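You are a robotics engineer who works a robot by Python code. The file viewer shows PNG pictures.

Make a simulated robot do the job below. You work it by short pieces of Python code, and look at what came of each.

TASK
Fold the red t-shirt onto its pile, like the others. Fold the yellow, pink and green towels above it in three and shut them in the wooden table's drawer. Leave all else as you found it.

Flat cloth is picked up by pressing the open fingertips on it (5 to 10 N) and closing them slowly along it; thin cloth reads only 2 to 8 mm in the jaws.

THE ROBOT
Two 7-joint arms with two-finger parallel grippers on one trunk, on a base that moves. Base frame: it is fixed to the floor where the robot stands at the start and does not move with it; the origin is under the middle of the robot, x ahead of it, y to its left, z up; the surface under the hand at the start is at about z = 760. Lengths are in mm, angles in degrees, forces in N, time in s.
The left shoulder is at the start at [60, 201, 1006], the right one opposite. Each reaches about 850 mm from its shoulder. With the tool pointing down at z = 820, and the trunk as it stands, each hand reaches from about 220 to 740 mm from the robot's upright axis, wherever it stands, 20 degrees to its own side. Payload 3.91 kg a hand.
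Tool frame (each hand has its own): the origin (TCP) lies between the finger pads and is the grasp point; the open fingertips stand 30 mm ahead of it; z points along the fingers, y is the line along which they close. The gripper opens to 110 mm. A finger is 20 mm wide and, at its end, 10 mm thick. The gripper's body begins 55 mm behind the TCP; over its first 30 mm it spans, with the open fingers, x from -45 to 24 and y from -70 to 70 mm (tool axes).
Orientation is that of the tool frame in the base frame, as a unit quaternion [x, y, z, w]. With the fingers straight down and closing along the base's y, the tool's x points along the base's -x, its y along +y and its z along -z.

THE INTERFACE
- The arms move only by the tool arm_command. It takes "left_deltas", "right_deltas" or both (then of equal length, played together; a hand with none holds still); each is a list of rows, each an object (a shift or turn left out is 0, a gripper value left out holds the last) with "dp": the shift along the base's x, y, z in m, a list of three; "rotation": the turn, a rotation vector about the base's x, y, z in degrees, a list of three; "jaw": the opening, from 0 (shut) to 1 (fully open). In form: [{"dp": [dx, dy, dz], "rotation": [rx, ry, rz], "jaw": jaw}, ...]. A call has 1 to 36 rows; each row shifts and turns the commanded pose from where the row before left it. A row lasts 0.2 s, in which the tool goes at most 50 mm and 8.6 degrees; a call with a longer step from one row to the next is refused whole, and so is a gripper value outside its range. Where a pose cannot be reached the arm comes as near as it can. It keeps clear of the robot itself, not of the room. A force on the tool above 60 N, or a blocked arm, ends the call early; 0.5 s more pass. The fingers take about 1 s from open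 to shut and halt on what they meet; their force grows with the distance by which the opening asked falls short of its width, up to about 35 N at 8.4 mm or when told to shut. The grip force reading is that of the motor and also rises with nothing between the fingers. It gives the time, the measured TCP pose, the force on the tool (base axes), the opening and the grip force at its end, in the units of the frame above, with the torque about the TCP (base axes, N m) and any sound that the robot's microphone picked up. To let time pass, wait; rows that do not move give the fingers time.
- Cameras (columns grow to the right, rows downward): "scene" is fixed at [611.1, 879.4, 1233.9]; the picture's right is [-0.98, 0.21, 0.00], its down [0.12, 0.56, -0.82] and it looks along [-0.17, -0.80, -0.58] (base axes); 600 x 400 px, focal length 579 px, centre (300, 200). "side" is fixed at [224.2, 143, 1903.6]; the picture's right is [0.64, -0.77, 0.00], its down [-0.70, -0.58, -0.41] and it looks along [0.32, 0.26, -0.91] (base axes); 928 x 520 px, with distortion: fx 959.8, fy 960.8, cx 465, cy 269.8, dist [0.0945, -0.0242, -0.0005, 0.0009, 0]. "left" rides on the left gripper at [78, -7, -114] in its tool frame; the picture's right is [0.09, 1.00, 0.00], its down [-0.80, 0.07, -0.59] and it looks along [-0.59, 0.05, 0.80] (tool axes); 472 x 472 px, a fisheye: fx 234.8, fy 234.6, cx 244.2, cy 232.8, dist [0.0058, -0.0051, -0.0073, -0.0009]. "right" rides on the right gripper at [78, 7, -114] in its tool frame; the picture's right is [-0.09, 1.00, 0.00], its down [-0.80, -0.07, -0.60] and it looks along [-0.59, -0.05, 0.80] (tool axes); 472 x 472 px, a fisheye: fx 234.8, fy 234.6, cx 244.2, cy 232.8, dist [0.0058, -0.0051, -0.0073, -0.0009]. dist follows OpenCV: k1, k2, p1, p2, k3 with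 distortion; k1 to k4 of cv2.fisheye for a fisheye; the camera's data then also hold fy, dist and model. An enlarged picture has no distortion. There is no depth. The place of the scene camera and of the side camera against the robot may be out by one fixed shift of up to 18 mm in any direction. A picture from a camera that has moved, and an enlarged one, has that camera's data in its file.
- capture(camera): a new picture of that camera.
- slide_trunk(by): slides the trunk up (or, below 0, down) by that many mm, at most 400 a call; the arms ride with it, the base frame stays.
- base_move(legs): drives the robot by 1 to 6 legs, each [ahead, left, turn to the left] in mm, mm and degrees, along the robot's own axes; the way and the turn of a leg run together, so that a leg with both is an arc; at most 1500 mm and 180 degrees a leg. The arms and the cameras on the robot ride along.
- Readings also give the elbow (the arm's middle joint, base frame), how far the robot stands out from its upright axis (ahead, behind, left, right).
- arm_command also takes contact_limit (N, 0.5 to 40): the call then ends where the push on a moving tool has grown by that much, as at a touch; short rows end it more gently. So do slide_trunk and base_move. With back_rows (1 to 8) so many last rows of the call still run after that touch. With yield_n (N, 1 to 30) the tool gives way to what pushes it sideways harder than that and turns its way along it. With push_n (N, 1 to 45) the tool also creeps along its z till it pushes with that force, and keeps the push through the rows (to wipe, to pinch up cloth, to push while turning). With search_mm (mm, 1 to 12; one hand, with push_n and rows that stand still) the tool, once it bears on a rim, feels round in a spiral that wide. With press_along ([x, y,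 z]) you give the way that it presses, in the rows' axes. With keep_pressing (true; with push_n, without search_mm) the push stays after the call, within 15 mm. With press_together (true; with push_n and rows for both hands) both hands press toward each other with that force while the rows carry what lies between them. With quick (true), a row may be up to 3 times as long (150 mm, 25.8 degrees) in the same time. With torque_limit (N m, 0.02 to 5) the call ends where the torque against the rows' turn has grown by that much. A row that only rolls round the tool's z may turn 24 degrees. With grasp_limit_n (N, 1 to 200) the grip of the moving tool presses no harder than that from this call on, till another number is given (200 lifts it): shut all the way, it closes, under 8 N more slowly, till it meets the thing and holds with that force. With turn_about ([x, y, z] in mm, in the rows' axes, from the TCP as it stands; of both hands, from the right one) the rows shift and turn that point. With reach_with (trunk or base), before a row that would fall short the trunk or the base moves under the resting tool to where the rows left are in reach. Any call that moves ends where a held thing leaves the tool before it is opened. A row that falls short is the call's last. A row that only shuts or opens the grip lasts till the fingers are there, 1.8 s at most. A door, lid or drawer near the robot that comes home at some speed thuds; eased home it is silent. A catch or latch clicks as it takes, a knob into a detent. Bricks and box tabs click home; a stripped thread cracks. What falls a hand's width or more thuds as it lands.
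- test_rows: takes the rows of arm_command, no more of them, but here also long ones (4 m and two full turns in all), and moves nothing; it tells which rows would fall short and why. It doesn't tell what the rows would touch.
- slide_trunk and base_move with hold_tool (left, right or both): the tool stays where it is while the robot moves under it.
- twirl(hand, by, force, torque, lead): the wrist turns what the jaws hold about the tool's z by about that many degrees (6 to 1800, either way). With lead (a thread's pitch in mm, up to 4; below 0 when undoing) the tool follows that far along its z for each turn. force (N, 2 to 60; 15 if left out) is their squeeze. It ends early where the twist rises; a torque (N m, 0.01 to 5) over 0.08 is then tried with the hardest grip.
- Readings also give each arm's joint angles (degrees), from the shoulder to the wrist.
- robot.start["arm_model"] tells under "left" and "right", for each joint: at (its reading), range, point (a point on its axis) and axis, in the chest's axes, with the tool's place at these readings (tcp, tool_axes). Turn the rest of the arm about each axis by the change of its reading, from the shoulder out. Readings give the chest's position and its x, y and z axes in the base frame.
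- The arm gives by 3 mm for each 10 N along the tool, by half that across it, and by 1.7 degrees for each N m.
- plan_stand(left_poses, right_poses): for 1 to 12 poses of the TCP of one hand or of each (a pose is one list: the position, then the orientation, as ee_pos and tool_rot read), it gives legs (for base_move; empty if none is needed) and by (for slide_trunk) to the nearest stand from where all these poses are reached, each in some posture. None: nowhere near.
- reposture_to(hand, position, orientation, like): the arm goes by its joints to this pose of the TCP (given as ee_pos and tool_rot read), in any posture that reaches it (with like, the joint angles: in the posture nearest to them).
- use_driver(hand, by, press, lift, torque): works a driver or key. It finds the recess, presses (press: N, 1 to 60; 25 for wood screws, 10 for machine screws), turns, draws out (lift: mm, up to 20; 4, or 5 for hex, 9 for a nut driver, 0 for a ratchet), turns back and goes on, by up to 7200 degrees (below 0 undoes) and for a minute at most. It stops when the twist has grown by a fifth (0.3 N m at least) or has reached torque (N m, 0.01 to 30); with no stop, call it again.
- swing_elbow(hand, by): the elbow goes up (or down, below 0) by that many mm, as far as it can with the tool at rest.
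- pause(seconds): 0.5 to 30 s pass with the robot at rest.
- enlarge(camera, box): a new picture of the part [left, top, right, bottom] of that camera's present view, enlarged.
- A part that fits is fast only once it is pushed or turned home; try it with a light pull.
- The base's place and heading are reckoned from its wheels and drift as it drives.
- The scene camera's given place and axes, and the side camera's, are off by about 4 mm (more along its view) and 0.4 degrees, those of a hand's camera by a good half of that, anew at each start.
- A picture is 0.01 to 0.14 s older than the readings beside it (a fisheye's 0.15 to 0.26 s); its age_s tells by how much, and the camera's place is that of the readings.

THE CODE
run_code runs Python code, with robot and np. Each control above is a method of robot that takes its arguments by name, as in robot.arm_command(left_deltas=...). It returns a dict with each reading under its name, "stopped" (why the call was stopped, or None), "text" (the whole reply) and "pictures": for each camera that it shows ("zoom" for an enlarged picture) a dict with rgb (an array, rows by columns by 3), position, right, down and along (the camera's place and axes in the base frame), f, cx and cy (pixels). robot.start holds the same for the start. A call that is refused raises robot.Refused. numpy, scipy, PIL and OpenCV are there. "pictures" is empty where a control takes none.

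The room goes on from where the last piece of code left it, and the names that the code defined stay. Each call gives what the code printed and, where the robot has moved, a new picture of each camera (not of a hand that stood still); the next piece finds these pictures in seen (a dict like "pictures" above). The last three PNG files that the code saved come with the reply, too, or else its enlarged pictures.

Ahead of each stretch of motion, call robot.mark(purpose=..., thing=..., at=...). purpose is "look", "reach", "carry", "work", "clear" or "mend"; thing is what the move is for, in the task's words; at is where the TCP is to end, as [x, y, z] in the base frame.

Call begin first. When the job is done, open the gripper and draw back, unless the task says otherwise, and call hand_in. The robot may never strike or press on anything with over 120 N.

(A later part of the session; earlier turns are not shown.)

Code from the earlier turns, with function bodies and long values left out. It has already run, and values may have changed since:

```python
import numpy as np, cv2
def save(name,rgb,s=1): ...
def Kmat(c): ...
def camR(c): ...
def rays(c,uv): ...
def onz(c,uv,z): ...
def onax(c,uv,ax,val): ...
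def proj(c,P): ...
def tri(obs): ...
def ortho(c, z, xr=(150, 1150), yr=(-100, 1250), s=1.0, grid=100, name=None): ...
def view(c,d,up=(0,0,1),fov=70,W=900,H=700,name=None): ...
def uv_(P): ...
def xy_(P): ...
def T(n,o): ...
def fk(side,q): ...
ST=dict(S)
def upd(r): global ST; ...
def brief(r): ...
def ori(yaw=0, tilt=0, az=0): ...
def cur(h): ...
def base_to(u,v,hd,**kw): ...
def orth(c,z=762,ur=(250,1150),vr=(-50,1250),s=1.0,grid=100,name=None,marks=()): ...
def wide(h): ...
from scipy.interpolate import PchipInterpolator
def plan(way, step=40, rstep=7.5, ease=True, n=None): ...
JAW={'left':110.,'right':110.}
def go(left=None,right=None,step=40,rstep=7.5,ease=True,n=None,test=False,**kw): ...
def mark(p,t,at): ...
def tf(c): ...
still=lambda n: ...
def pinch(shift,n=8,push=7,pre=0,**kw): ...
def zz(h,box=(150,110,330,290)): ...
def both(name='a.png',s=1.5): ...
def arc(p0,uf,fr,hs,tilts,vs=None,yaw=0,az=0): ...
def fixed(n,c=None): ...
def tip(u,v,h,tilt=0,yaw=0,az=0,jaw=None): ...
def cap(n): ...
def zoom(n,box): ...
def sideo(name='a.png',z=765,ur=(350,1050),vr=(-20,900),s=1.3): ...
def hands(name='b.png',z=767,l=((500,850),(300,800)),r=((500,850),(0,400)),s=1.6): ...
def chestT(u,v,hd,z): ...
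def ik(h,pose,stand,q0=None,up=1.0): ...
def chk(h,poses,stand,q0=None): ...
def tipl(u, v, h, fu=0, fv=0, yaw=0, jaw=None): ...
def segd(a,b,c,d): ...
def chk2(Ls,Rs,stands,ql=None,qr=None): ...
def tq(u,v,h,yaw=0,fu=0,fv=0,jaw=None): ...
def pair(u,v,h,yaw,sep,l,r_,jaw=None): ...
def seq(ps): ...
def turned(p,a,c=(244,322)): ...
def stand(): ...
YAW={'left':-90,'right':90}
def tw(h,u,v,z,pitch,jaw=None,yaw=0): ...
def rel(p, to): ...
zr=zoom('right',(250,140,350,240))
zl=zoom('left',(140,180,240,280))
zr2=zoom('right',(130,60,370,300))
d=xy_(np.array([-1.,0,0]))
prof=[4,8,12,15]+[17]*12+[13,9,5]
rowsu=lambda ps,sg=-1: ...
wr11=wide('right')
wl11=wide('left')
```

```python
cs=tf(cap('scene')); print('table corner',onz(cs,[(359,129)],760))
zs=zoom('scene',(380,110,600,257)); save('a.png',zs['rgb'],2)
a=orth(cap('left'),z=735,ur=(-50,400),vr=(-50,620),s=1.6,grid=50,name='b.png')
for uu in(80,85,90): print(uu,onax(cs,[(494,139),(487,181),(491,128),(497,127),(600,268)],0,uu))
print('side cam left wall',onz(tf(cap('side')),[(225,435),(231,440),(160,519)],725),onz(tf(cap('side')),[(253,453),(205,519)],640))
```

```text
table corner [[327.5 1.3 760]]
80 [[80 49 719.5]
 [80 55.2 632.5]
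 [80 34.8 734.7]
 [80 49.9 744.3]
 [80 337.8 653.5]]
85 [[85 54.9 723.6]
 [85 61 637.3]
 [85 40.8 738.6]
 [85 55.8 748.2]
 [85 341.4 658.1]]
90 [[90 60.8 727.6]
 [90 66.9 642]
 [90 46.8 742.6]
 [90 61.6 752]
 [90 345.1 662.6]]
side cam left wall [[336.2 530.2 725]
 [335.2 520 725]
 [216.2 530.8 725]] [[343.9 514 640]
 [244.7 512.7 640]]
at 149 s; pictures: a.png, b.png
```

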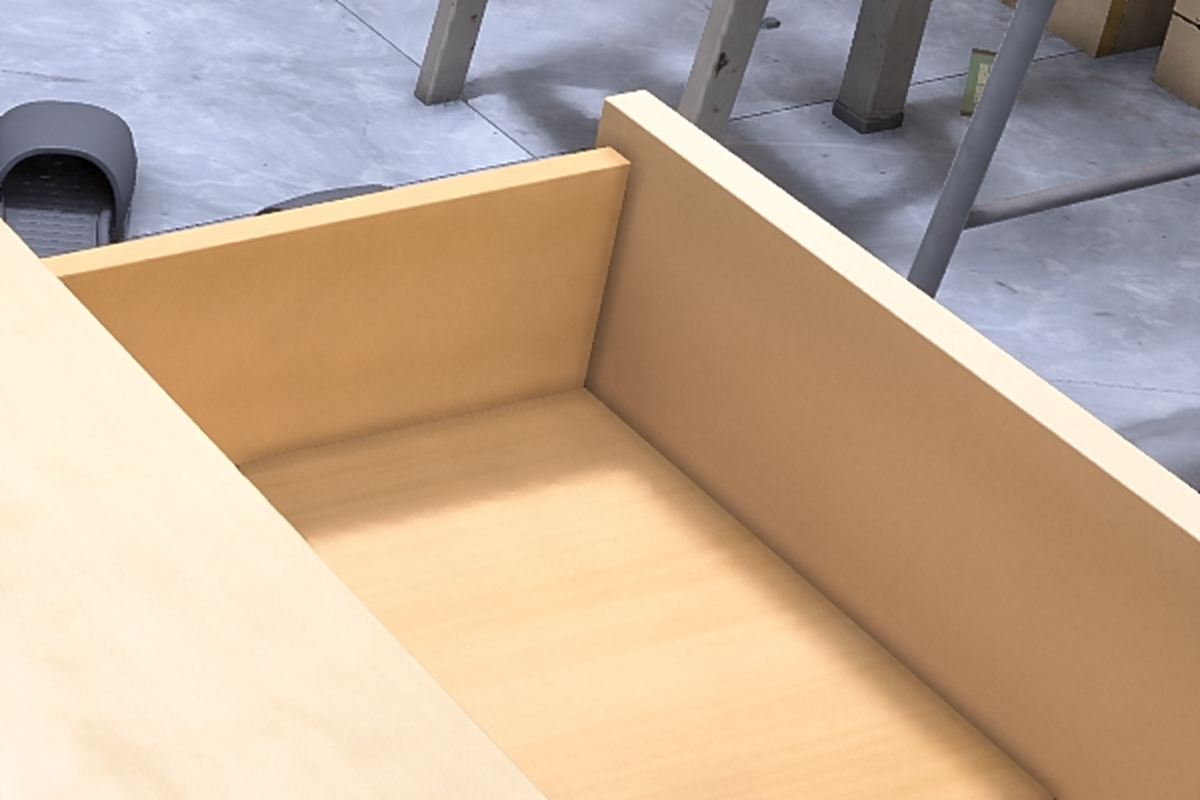

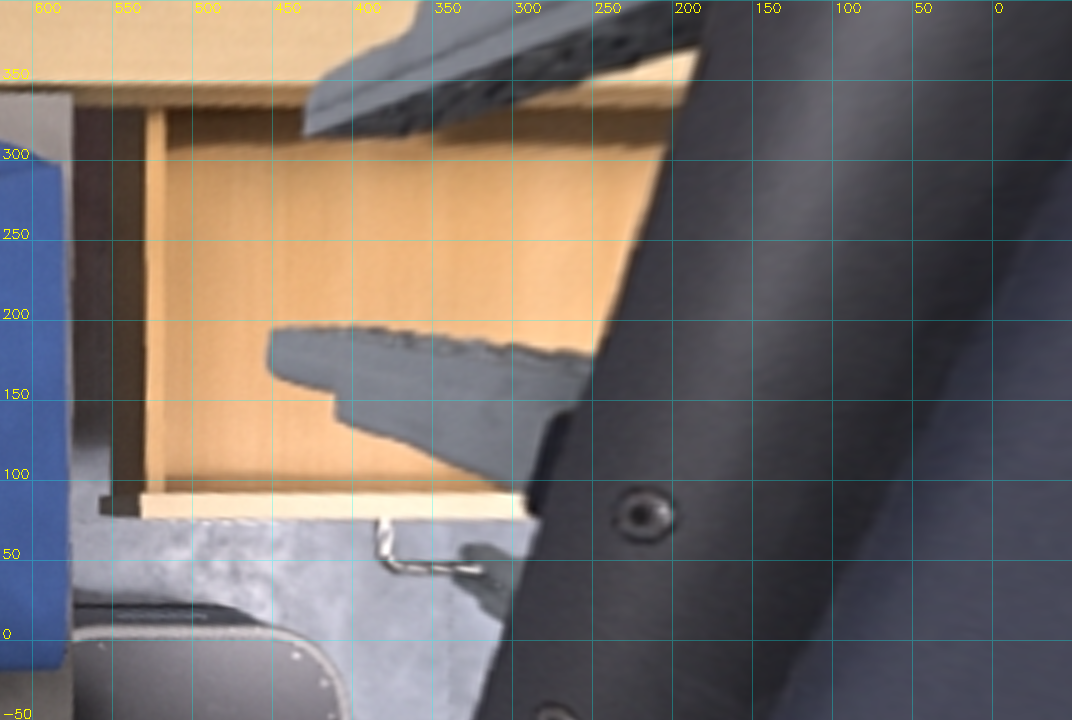

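```python
mark('clear',"wooden table's drawer",tw('right',15,279,760,22)[0])
r=go(None,[tw('right',41,279,672,22,26)],n=3,ease=False)
to=(70,160,0)
Lp=[tw('left',560,330,1010,35,34),tw('left',690,170,1020,90,34),tw('left',765,95,1035,128,32)]
Rp=[rel(tw('right',15,279,780,22,26),stand()[:3]),rel(tw('right',560,20,930,70,30),to),rel(tw('right',765,-70,1035,128,32),to)]
Lp=[rel(p,to) for p in Lp]
chk2(Lp,Rp,stand()); go(Lp,Rp,test=True)
```

```text
t 151.7 stopped None
  left uv [128.4 573.5 1028.4] F [1.1 -0.6 0.9] w 34.0 gf 0.0 elb [-189.3 688.7 1376] q [32 15 39 115 -46 43 -57]
  right uv [22.8 278.7 699.3] F [0 0.1 -0.1] w 26.0 gf 0.0 elb [-71 392.8 1181] q [-56 90 -30 121 -2 -27 -38]
  base uv [-320.8 332.5] hd 0.4 chest z 1084.6
  | right joints allow a turn about the tool's z of: [350.0, -80.0]
err 0 0 gap 222 (np.int64(1), np.int64(1)) Lelb [-163 676 1374] Lwr [33 505 1203] Relb [-125 357 1296] Rwr [-73 279 998] qL [19 19 37 121 -77 36 -20] qR [-64 69 -33 134 -4 -19 -39]
err 0 0 gap 158 (np.int64(1), np.int64(2)) Lelb [34 561 1243] Lwr [64 345 1020] Relb [-113 386 1248] Rwr [-51 194 1010] qL [-6 62 25 108 -163 85 46] qR [-63 79 -57 138 11 -64 -46]
err 0 0 gap 101 (np.int64(1), np.int64(0)) Lelb [36 386 1137] Lwr [189 271 890] Relb [46 268 1114] Rwr [191 106 890] qL [-28 91 -10 62 -163 96 68] qR [-24 93 -61 82 37 -95 -58]
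19 rows: left hand would fall short: row 13, 14, 16 (row 13: the arm would meet the other arm; short by 5.0 mm and 2.0 degrees; another posture of the arm reaches the last pose; with reach_with the robot looks for a place from which the rows are in reach)
at 152 s; pictures: scene, right, side
```

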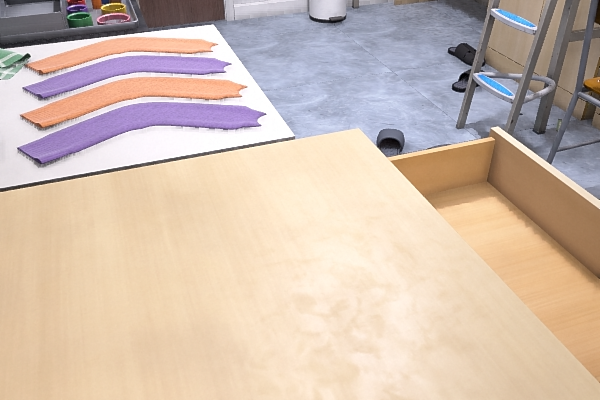

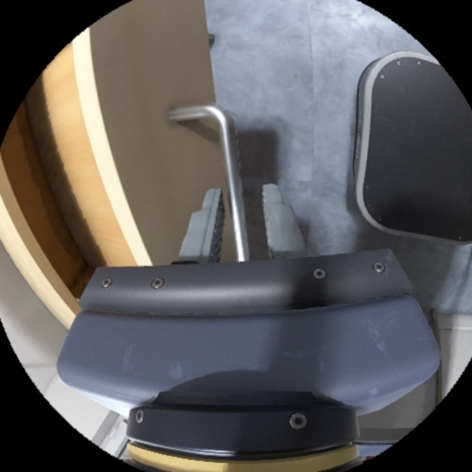

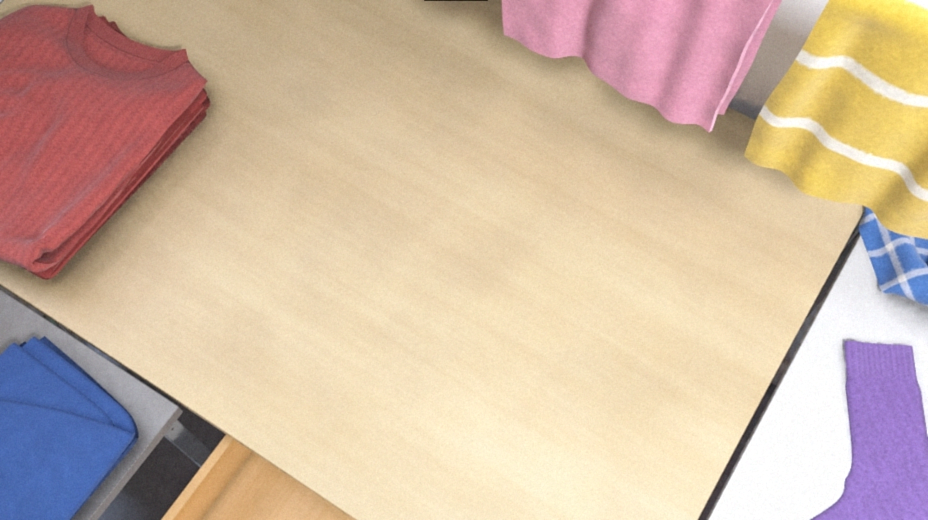

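```python
to=(70,90,0)
def pre(vc): return tw('left',765,vc+82,1035,128,32),tw('right',765,vc-82,1035,128,32)
l,r_=pre(12)
for q0 in([10,60,10,80,0,-90,-90],[30,70,40,80,-30,-90,-90],[0,70,20,80,-10,-90,-90]):
    q,e,W=ik('left',l,(*to,1085),q0); print('L',q.round(),round(e,1),W[3].round(),W[5].round())
    q,e,W=ik('right',r_,(*to,1085),np.array(q0)*[-1,1,-1,1,-1,1,-1]); print('R',q.round(),round(e,1),W[3].round(),W[5].round())
    q,e,W=ik('right',r_,(*to,1085),np.array(q0)*[-1,1,-1,1,-1,1,1]); print('R',q.round(),round(e,1),W[3].round(),W[5].round())
```

```text
L [-13 85 3 71 -3 -101 -116] 0.0 [456 231 1142] [580 94 890]
R [49 117 92 96 -56 -39 171] 62.6 [326 -271 861] [545 -73 960]
R [-7 76 -15 81 -1 -104 -96] 0.0 [454 -104 1174] [580 -70 890]
L [2 89 27 71 -28 -96 -133] 0.0 [466 306 1089] [580 94 890]
R [-36 103 -69 81 53 -84 -58] 0.0 [394 96 1079] [580 -70 890]
R [-22 84 -39 81 23 -100 -78] 0.0 [440 -6 1162] [580 -70 890]
L [-10 85 7 71 -8 -100 -120] 0.0 [460 247 1135] [580 94 890]
R [-32 96 -58 81 43 -92 -64] 0.0 [414 66 1117] [580 -70 890]
R [-10 77 -20 81 4 -104 -93] 0.0 [453 -83 1175] [580 -70 890]
at 152 s; pictures: none, as the robot has not moved
```

```python
def repost(h,p,like):
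    r=robot.reposture_to(hand=h,position=[float(a) for a in xy_(p[0])],orientation=[float(a) for a in p[1].as_quat()],like=[float(a) for a in like]); return brief(r)
mark('clear',"wooden table's drawer",tw('right',40,230,860,30)[0])
r=go(None,[tw('right',18,279,745,22,28),tw('right',40,240,850,30,32)])
l,r_=pre(12)
mark('reach','yellow towel',r_[0])
r=repost('right',rel(r_,to),[-3,76,-10,81,-4,-103,-98])
r=repost('left',rel(l,to),[-8,86,10,71,-10,-100,-120])
```

```text
t 153.3 stopped None
  left uv [128.4 573.3 1028.4] F [1 -0.8 0.8] w 34.0 gf 0.0 elb [-188.3 688.6 1376] q [32 15 39 115 -46 43 -57]
  right uv [25.2 240.2 875.9] F [0 -0.2 0] w 33.2 gf 0.0 elb [-156 316.7 1347] q [-68 57 -45 141 -8 -20 -44]
  base uv [-320.8 332.6] hd 0.4 chest z 1084.6
  | right joints allow a turn about the tool's z of: [350.0, -150.0]
Traceback (most recent call last):
  File "code63", line 8, in <module>
    r=repost('right',rel(r_,to),[-3,76,-10,81,-4,-103,-98])
  File "code63", line 3, in repost
    r=robot.reposture_to(hand=h,position=[float(a) for a in xy_(p[0])],orientation=[float(a) for a in p[1].as_quat()],like=[float(a) for a in like]); return brief(r)
Refused: it found no way there; nothing moved
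at 153 s; pictures: scene, right, side
```

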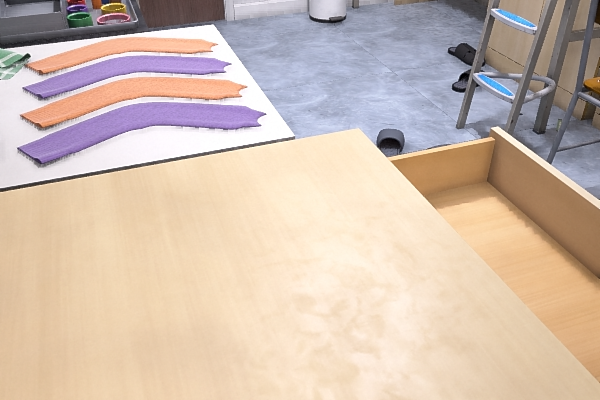

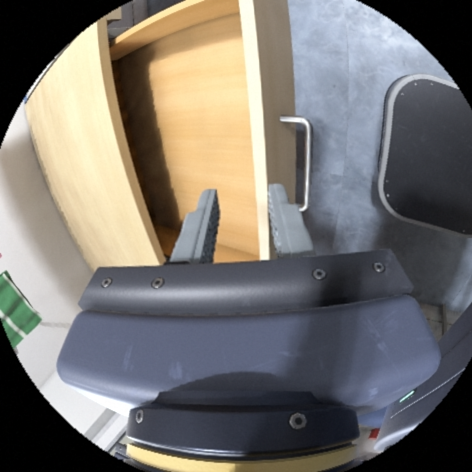

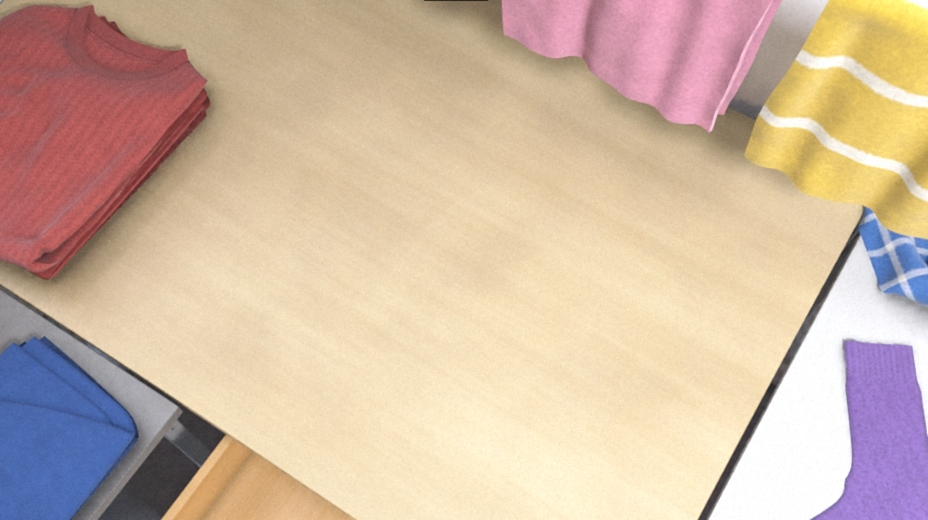

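```python
def jpath(h,q1):
    q0=np.array(ST[h+'_joint angles']); s=stand(); c,Rc=chestT(*s)
    for t in np.linspace(0,1,6): print(round(t,1),(Rc@fk(h,q0+(np.array(q1)-q0)*t)[0]+c).round(),end=' | ')
    print()
jpath('right',[-3,76,-10,81,-4,-103,-98]); jpath('left',[-8,86,10,71,-10,-100,-120])
l,r_=pre(12)
Rp=[rel(tw('right',600,-90,950,60,32),to),rel(r_,to)]
go(None,Rp,test=True); chk('right',Rp,stand())
Lp=[rel(tw('left',660,200,1030,60,32),to),rel(l,to)]
go(Lp,Rp,test=True); chk('left',Lp,stand());
```

```text
0.0 [25 241 877] | 0.2 [118 301 878] | 0.4 [206 334 898] | 0.6 [282 324 933] | 0.8 [336 268 974] | 1.0 [354 169 1009] | 
0.0 [126 574 1030] | 0.2 [237 480 1036] | 0.4 [325 416 1050] | 0.6 [381 381 1050] | 0.8 [392 361 1033] | 1.0 [350 342 1004] | 
16 rows: every row is in reach
right [184.5 156.1 965] err 0.0 q [-53 58 -61 131 -12 -46 -54] elb [-92 284.6 1333.6] wr [7 154.9 1067.5]
right [351.7 177.3 1016.5] err 0.0 q [-27 89 -48 81 32 -97 -71] elb [38.9 274.4 1145] wr [190.1 176.1 890.4]
16 rows: left hand would fall short: row 15 (row 15: the arm would meet the other arm; short by 7.0 mm and 4.0 degrees; another posture of the arm reaches the last pose; with reach_with the robot looks for a place from which the rows are in reach)
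left [242.5 446.5 1045] err 0.0 q [22 44 52 116 -130 58 14] elb [-48.9 701.1 1285.1] wr [65 445.3 1147.5]
left [350.6 341.3 1016.5] err 0.0 q [-25 86 -16 71 -163 99 77] elb [43 410.6 1156.9] wr [189 340.1 890.4]
at 153 s; pictures: scene, side
```

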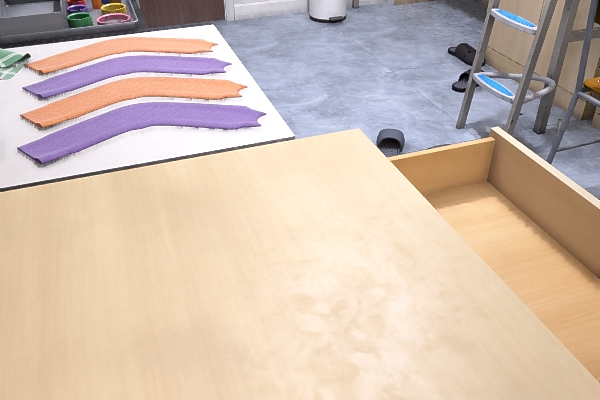

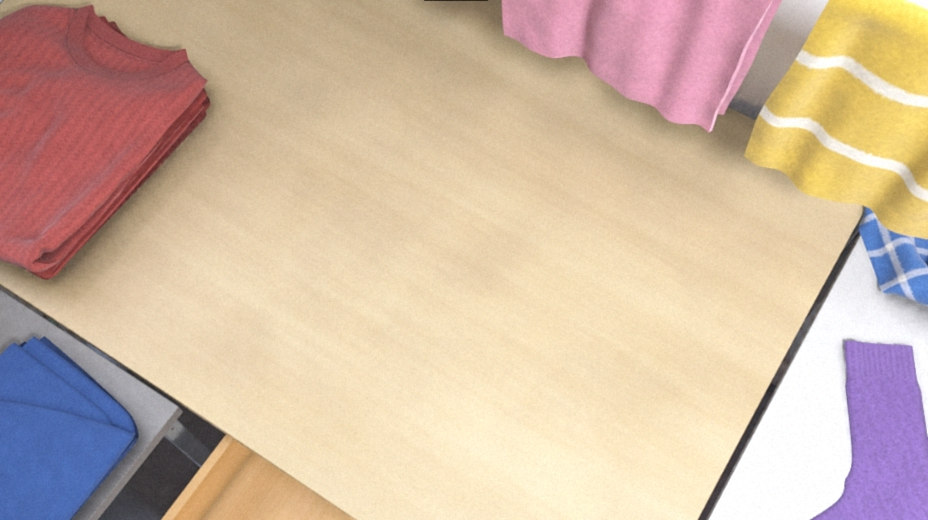

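```python
def tryrepost(h,cands):
    for p,like in cands:
        try:
            r=repost(h,p,like); print('done',np.round(like)); return r
        except robot.Refused as e: print('refused',np.round(p[0]),np.round(like),e)
c=[]
for p in (r_,tw('right',750,-70,1020,110,32),tw('right',720,-70,1000,90,32)):
    for q0 in ([-3,76,-10,81,-4,-103,-98],[-14,78,-25,81,10,-102,-88]):
        q,e,W=ik('right',p,(*to,1085),q0); c.append((rel(p,to),q))
r=tryrepost('right',c)
```

```text
refused [352 177 1017] [-4 76 -11 81 -5 -104 -99] it found no way there; nothing moved
refused [352 177 1017] [-14 79 -26 81 10 -103 -88] it found no way there; nothing moved
refused [332 177 1010] [-6 65 -10 98 -2 -92 -101] it found no way there; nothing moved
refused [332 177 1010] [-18 69 -26 98 8 -91 -89] it found no way there; nothing moved
t 155.8 stopped None
  left uv [128.4 572.9 1028.5] F [0.8 -1 1.2] w 34.0 gf 0.0 elb [-189.3 688.7 1377] q [32 15 39 115 -47 42 -57]
  right uv [300.9 176.4 1000.1] F [-0.4 0.2 0.1] w 33.2 gf 0.1 elb [4.4 108.3 1293] q [-10 53 -10 111 4 -73 -103]
  base uv [-320.8 332.5] hd 0.4 chest z 1085.6
done [-9 53 -9 111 4 -73 -104]
at 156 s; pictures: scene, right, side
```

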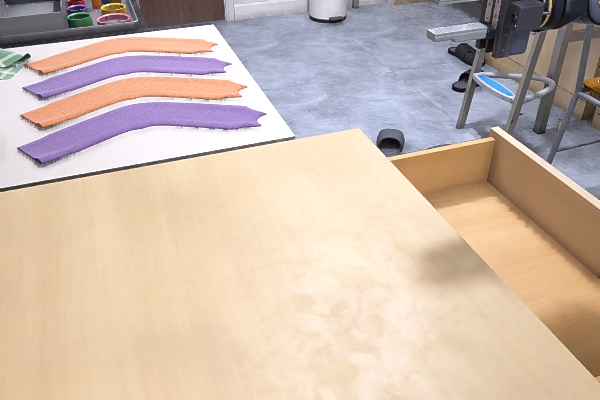

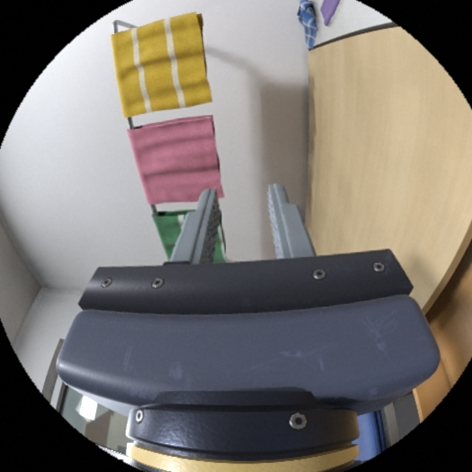

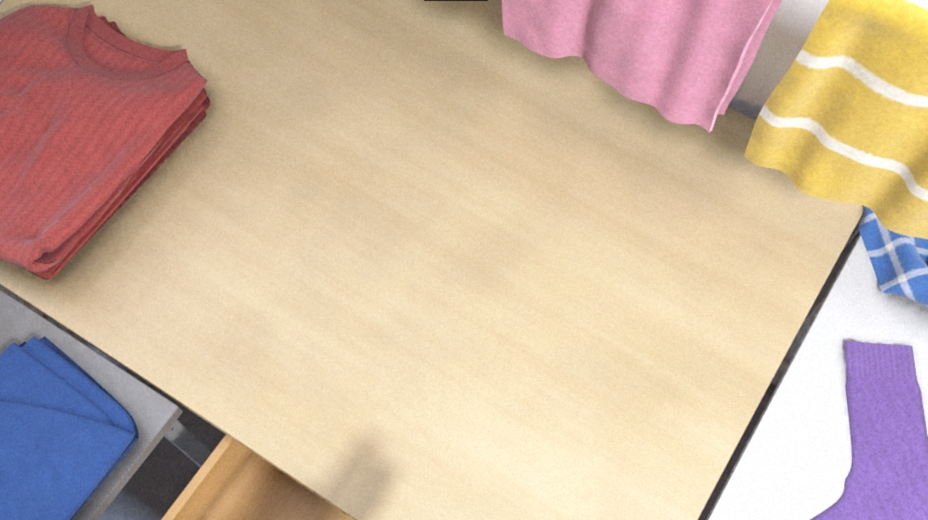

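```python
zt=zoom('right',(80,0,340,260)); save('a.png',zt['rgb'],2)
c=[]
for p in (tw('left',720,95,1000,90,32),tw('left',720,110,1000,80,32)):
    for q0 in ([-8,60,10,105,-5,-70,-115],[-15,60,0,105,0,-70,-105]):
        q,e,W=ik('left',p,(*to,1085),q0); c.append((rel(p,to),q))
mark('reach','yellow towel',l[0])
r=tryrepost('left',c)
if r:
    r=base_to(*to)
    l,r_=pre(12)
    go([l],[r_],test=True)
```

```text
t 159.4 stopped None
  left uv [298.5 341.5 999.7] F [1.9 -1.6 -0.3] w 34.0 gf 0.1 elb [32.5 520 1250] q [-13 64 13 102 19 -80 -126]
  right uv [301 176.1 999.9] F [0 -0.1 -0.1] w 33.2 gf 0.1 elb [4.4 108.3 1293] q [-10 53 -10 111 4 -73 -103]
  base uv [-320.8 332.5] hd 0.4 chest z 1085.1
done [-13 64 13 101 19 -79 -126]
leg [389.9 -243.9 -0.4]
t 162.5 stopped None
  left uv [683.7 91.9 1000.2] F [2.1 -1.2 -0.3] w 34.0 gf 0.1 elb [417.9 272.4 1250] q [-13 64 13 102 19 -79 -126]
  right uv [684 -73.2 999.4] F [0.2 0.2 0] w 33.2 gf 0.2 elb [386.8 -138.9 1292] q [-11 53 -10 111 4 -74 -103]
  base uv [61.5 90.8] hd -0.3 chest z 1085.1
7 rows: every row is in reach
at 162 s; pictures: scene, right, left, side, a.png
```

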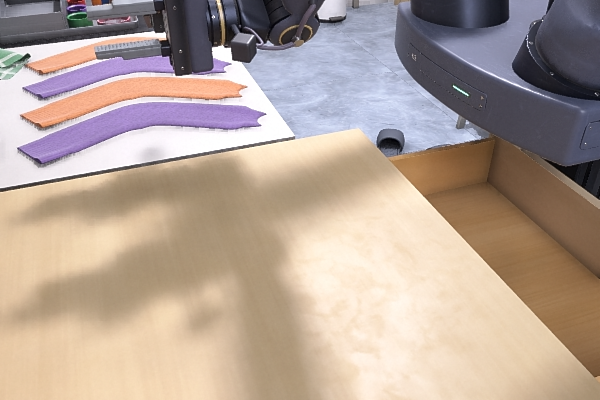

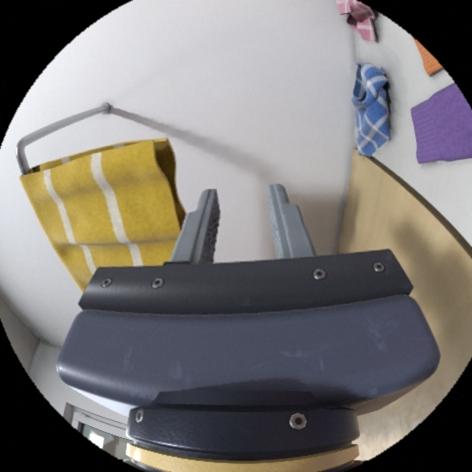

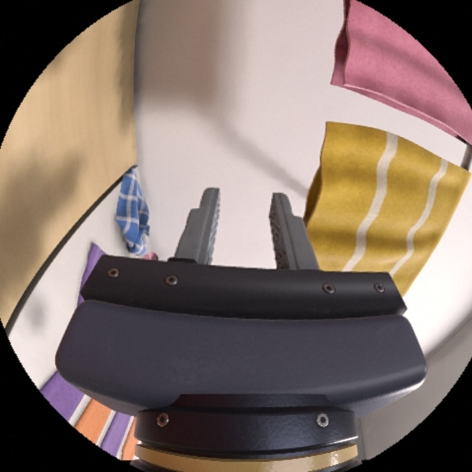

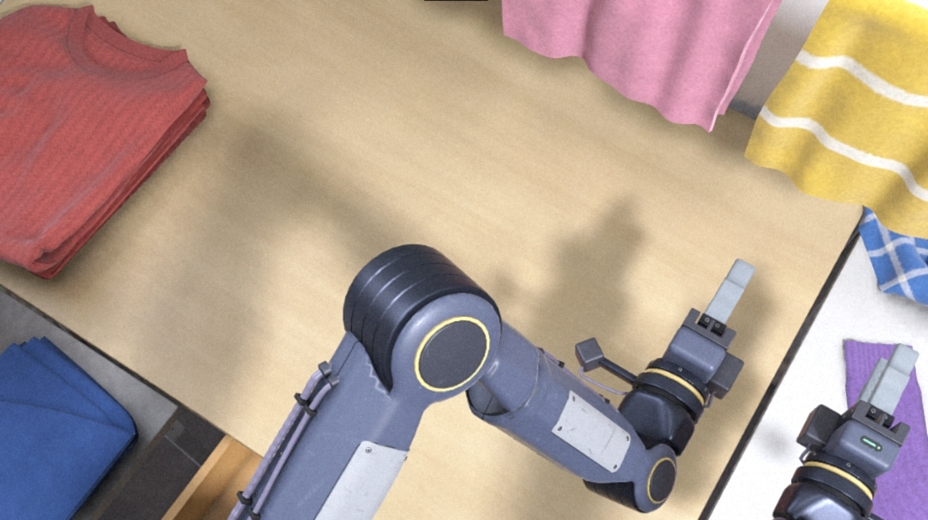

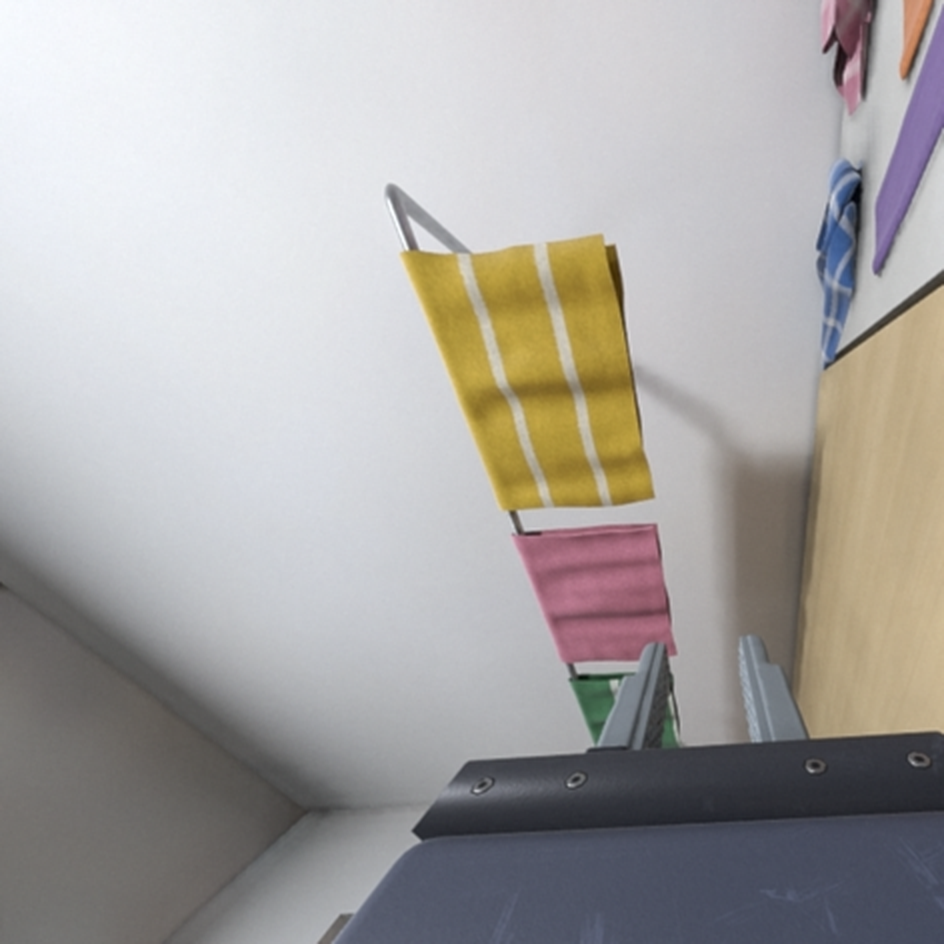

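```python
cL=cap('left'); cR=cap('right'); cS=cap('side'); cC=cap('scene')
save('a.png',np.hstack([cL['rgb'],cR['rgb']]),1.8)
save('b.png',cS['rgb'],1.5)
save('c.png',cC['rgb'],2)
print(stand(),cur('left')[0],cur('right')[0])
print(YAW)
```

```text
(np.float64(61.49399478424347), np.float64(90.79547678973572), np.float64(-0.2999999999999998), 1085.1) [683.7 91.9 1000.2] [684 -73.2 999.4]
{'left': -90, 'right': 90}
at 162 s; pictures: a.png, b.png, c.png
```

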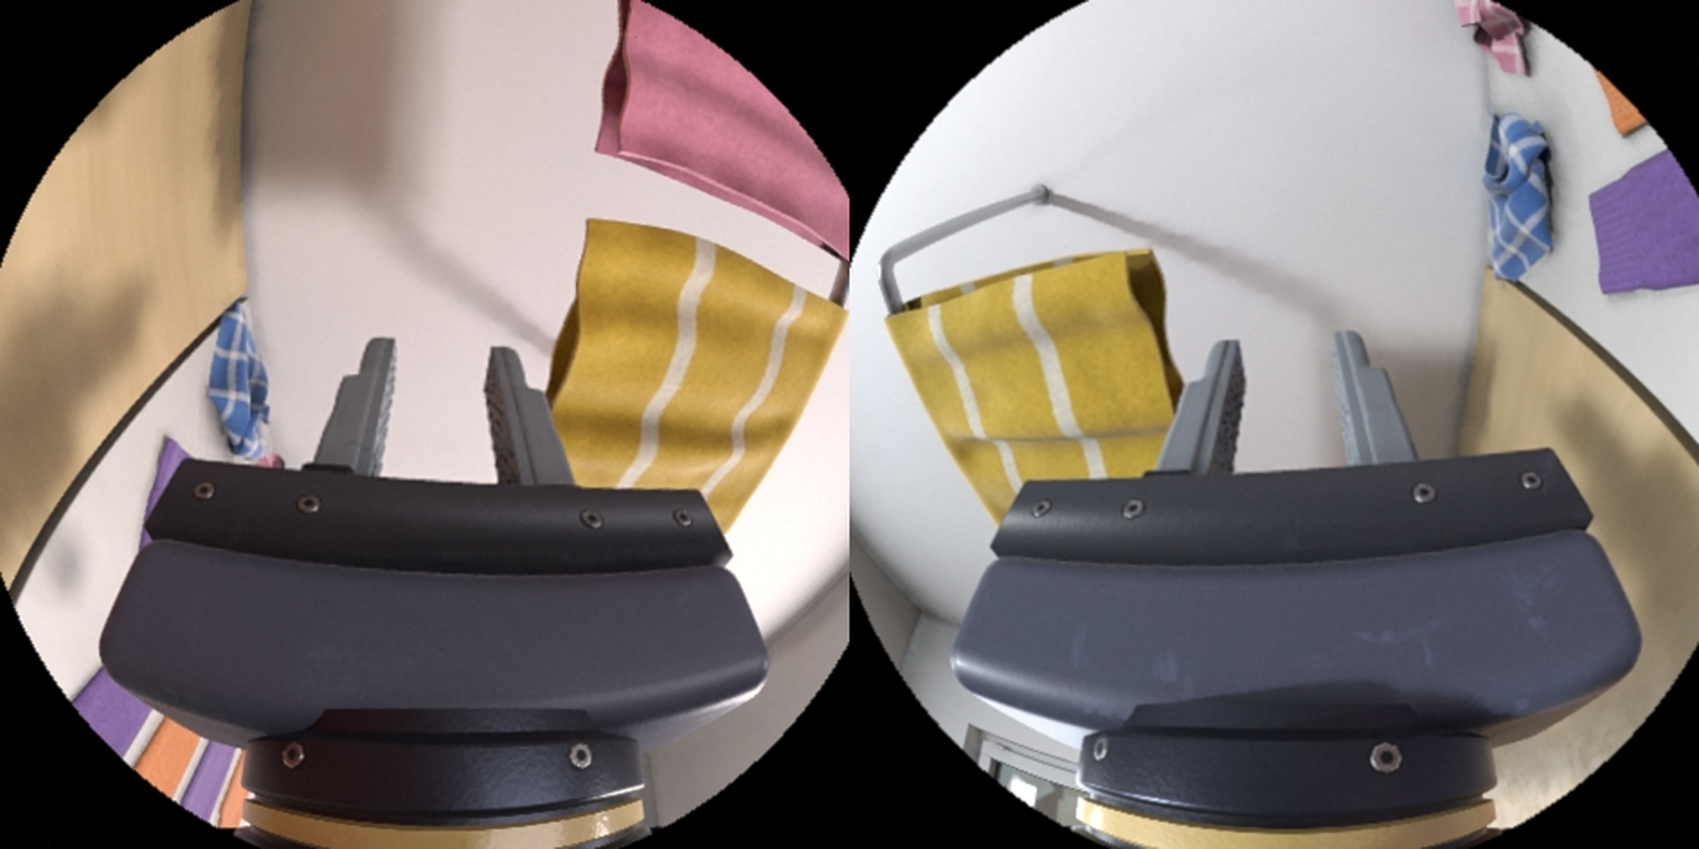

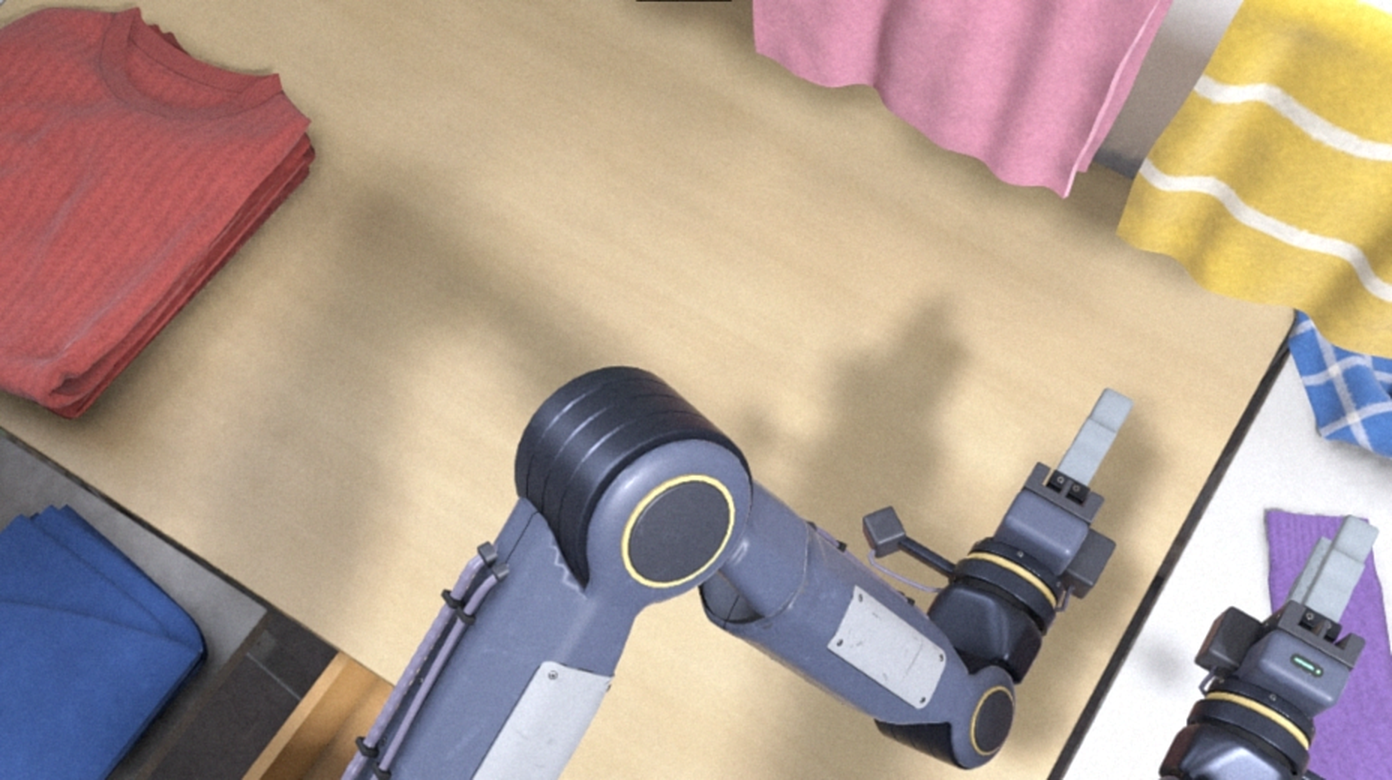

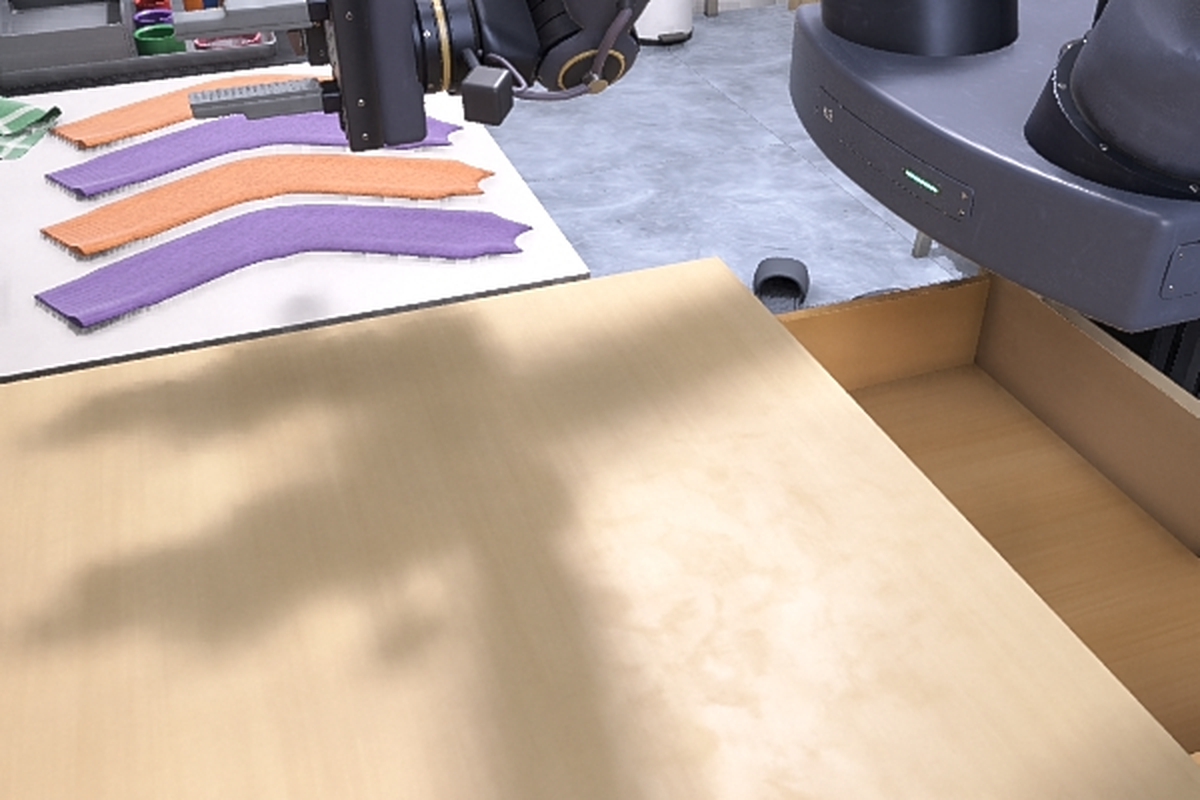

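```python
zL=zoom('left',[280,100,420,240]); zR=zoom('right',[80,120,220,260])
print(zL['rgb'].shape,zR['rgb'].shape)
save('a.png',zL['rgb'],2); save('b.png',zR['rgb'],2)
zS=zoom('side',[700,0,928,260]); print(zS['rgb'].shape); save('c.png',zS['rgb'],1.5)
print(tf(zL)['position'],tf(zR)['position'])
```

```text
(472, 472, 3) (472, 472, 3)
(518, 928, 3)
[569.8 169.3 993] [569.1 -150.4 993]
at 162 s; pictures: a.png, b.png, c.png
```

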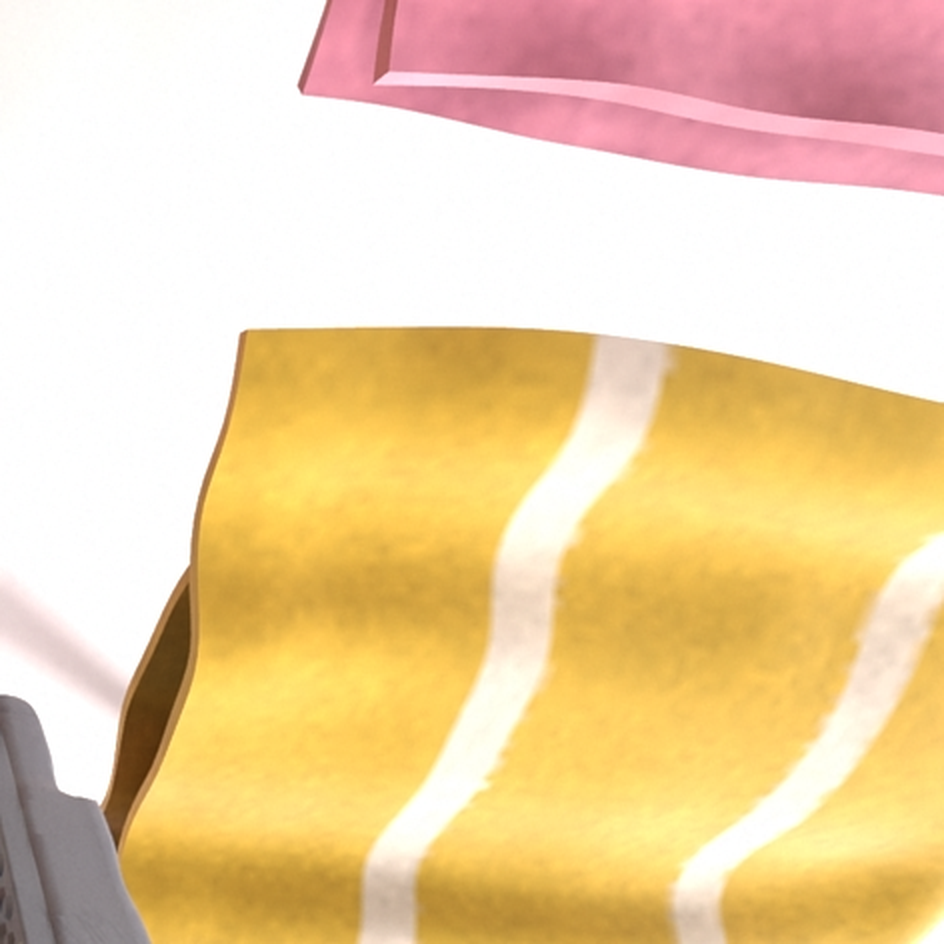

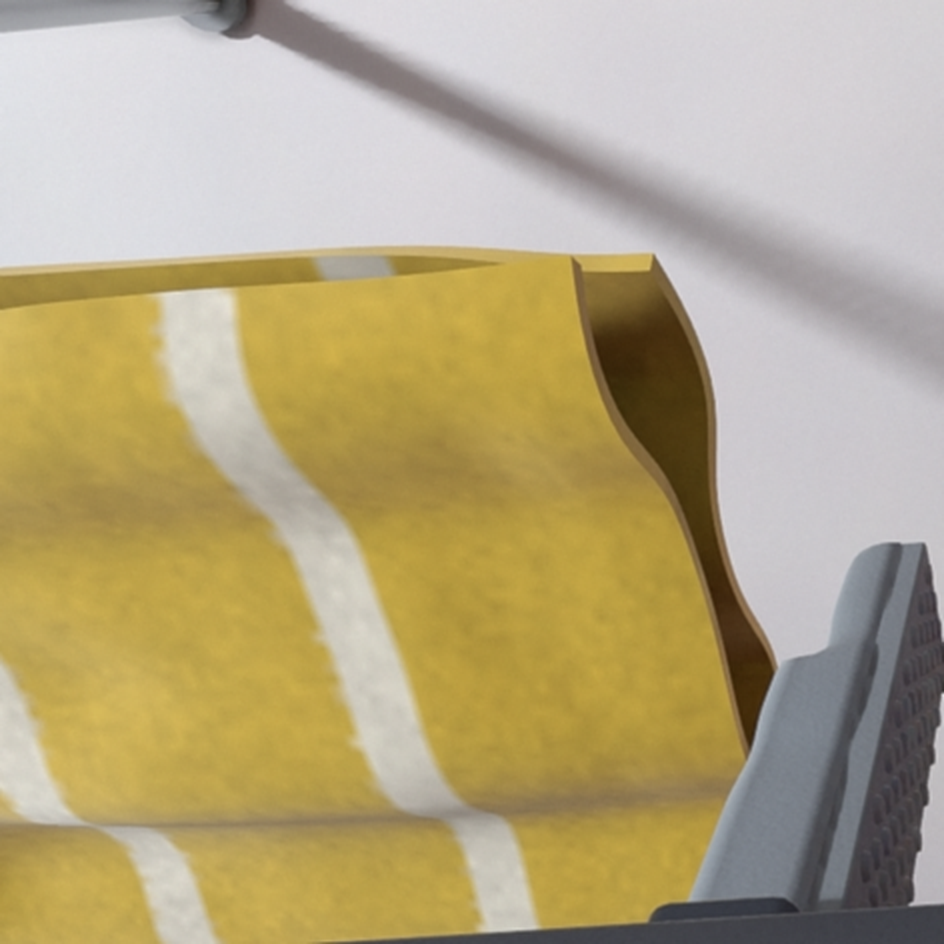

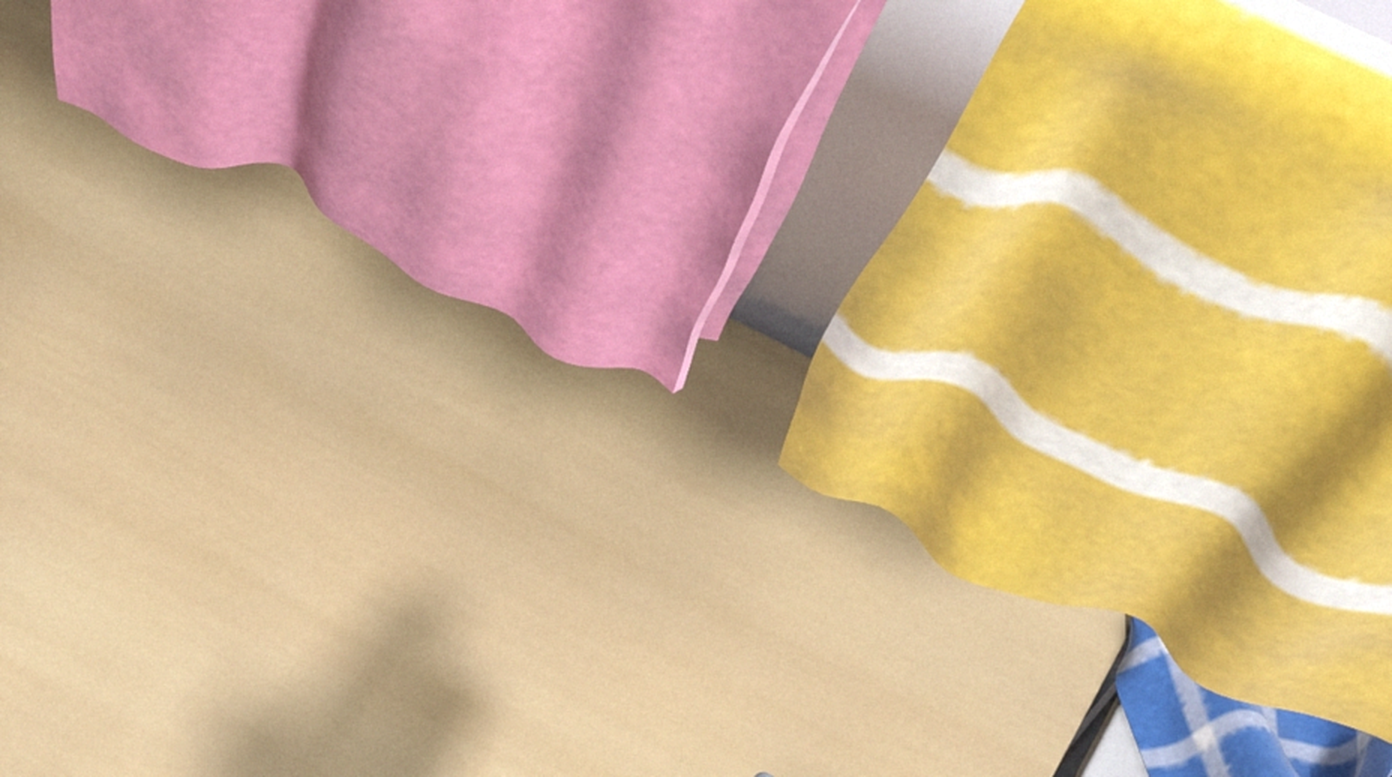

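```python
a,b,s=tf(zL),tf(zR),tf(zS)
print('corner L front',tri([(a,(243/2,331/2)),(s,(779/1.5,462/1.5))]))
print('pink R front',tri([(a,(376/2,83/2)),(s,(677/1.5,393/1.5))]))
print('pink R back',tri([(a,(300/2,92/2)),(s,(715/1.5,341/1.5))]))
print('stripe L low',tri([(a,(597/2,336/2)),(s,(822/1.5,343/1.5))]))
def curve(c1,p1,c2,p2):
    # for each point of p1: point on its ray whose projection lies on polyline p2
    p2=np.array(p2,float); tt=np.linspace(0,1,600); P2=PchipInterpolator(np.linspace(0,1,len(p2)),p2)(tt)
    out=[]
    for q in p1:
        d=rays(c1,[q])[0]; X=np.array(c1['position'])+np.arange(60,900,0.5)[:,None]*d
        X=X[(X[:,0]>760)&(X[:,0]<860)]
        pr=proj(c2,X); D=np.linalg.norm(pr[:,None]-P2[None],axis=2).min(1); i=D.argmin(); out.append(np.r_[X[i],D[i]])
    return np.array(out)
hemS=np.array([(779,462),(825,493),(880,506),(915,535),(950,570),(1000,590),(1060,604),(1125,614),(1160,640),(1200,684),(1260,703),(1330,722),(1390,742)])/1.5
hemL=np.array([(243,331),(235,400),(215,460),(200,520),(196,600),(197,650),(182,720),(155,790),(122,850)])/2
hemR=np.array([(573,258),(580,320),(598,380),(620,430),(665,490),(695,570),(720,670),(745,755)])/2
print(curve(a,hemL,s,hemS)); print(curve(b,hemR,s,hemS))
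for z in(1065,1070,1075):
    print(z,'R front',onz(b,hemR,z)[:,:2].round(0).tolist())
    print(z,'R back',onz(b,np.array([(655,256),(690,320),(712,400),(715,480),(722,560),(745,610),(775,665)])/2,z)[:,:2].round(0).tolist())
    print(z,'L front',onz(a,hemL,z)[:,:2].round(0).tolist())
    print(z,'L back',onz(a,np.array([(190,570),(160,630),(125,700),(117,770),(103,805)])/2,z)[:,:2].round(0).tolist())
```

```text
corner L front (array([804.8, 146.2, 1079.1]), [4.3, 4.3])
pink R front (array([803.8, 186.7, 1089.9]), [2.9, 2.9])
pink R back (array([831.3, 185.6, 1086.2]), [2.9, 2.9])
stripe L low (array([801.1, 151.3, 1150.9]), [3.5, 3.5])
[[803.7 142 1078.4 0.3]
 [802.6 129 1080.6 0.1]
 [806.6 115.7 1081.6 0.5]
 [803.6 103.1 1081.1 0.3]
 [796 86.9 1082.9 0.3]
 [794.7 75.1 1086.3 0.3]
 [798.4 54.4 1089.7 0.4]
 [805.4 28.8 1091.5 0.4]
 [801.6 10.4 1086 0.4]]
[[813.1 -105.5 1095.7 124.9]
 [812.4 -93.7 1098.1 99]
 [811.5 -81.6 1098.1 70.5]
 [811 -70.7 1096.6 44.3]
 [810.2 -56.6 1090.6 7.5]
 [807.6 -37.7 1088.3 0.5]
 [801.9 -13.7 1087.5 0.3]
 [801 11.1 1087.5 0.2]]
1065 R front [[740.0, -119.0], [736.0, -112.0], [735.0, -103.0], [737.0, -95.0], [747.0, -81.0], [749.0, -65.0], [747.0, -46.0], [746.0, -27.0]]
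1065 R back [[773.0, -112.0], [782.0, -99.0], [782.0, -84.0], [772.0, -73.0], [763.0, -60.0], [768.0, -47.0], [776.0, -29.0]]
1065 L front [[767.0, 146.0], [761.0, 136.0], [762.0, 126.0], [761.0, 115.0], [751.0, 103.0], [743.0, 97.0], [740.0, 84.0], [742.0, 67.0], [749.0, 46.0]]
1065 L back [[758.0, 106.0], [765.0, 91.0], [774.0, 71.0], [766.0, 57.0], [769.0, 45.0]]
1070 R front [[752.0, -117.0], [747.0, -109.0], [747.0, -100.0], [749.0, -91.0], [759.0, -76.0], [762.0, -59.0], [759.0, -39.0], [758.0, -19.0]]
1070 R back [[787.0, -109.0], [797.0, -96.0], [797.0, -80.0], [786.0, -67.0], [777.0, -54.0], [782.0, -40.0], [791.0, -21.0]]
1070 L front [[781.0, 145.0], [774.0, 134.0], [776.0, 123.0], [774.0, 111.0], [764.0, 99.0], [755.0, 92.0], [752.0, 78.0], [754.0, 59.0], [762.0, 38.0]]
1070 L back [[772.0, 102.0], [779.0, 86.0], [788.0, 64.0], [780.0, 49.0], [783.0, 37.0]]
1075 R front [[764.0, -115.0], [759.0, -106.0], [758.0, -97.0], [760.0, -87.0], [772.0, -72.0], [774.0, -53.0], [771.0, -32.0], [770.0, -10.0]]
1075 R back [[801.0, -107.0], [811.0, -92.0], [812.0, -75.0], [800.0, -62.0], [790.0, -48.0], [795.0, -33.0], [805.0, -12.0]]
1075 L front [[794.0, 143.0], [788.0, 132.0], [789.0, 120.0], [787.0, 108.0], [776.0, 94.0], [767.0, 87.0], [764.0, 72.0], [766.0, 52.0], [774.0, 29.0]]
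1075 L back [[785.0, 98.0], [792.0, 80.0], [802.0, 57.0], [794.0, 41.0], [796.0, 28.0]]
at 162 s; pictures: none, as the robot has not moved
```

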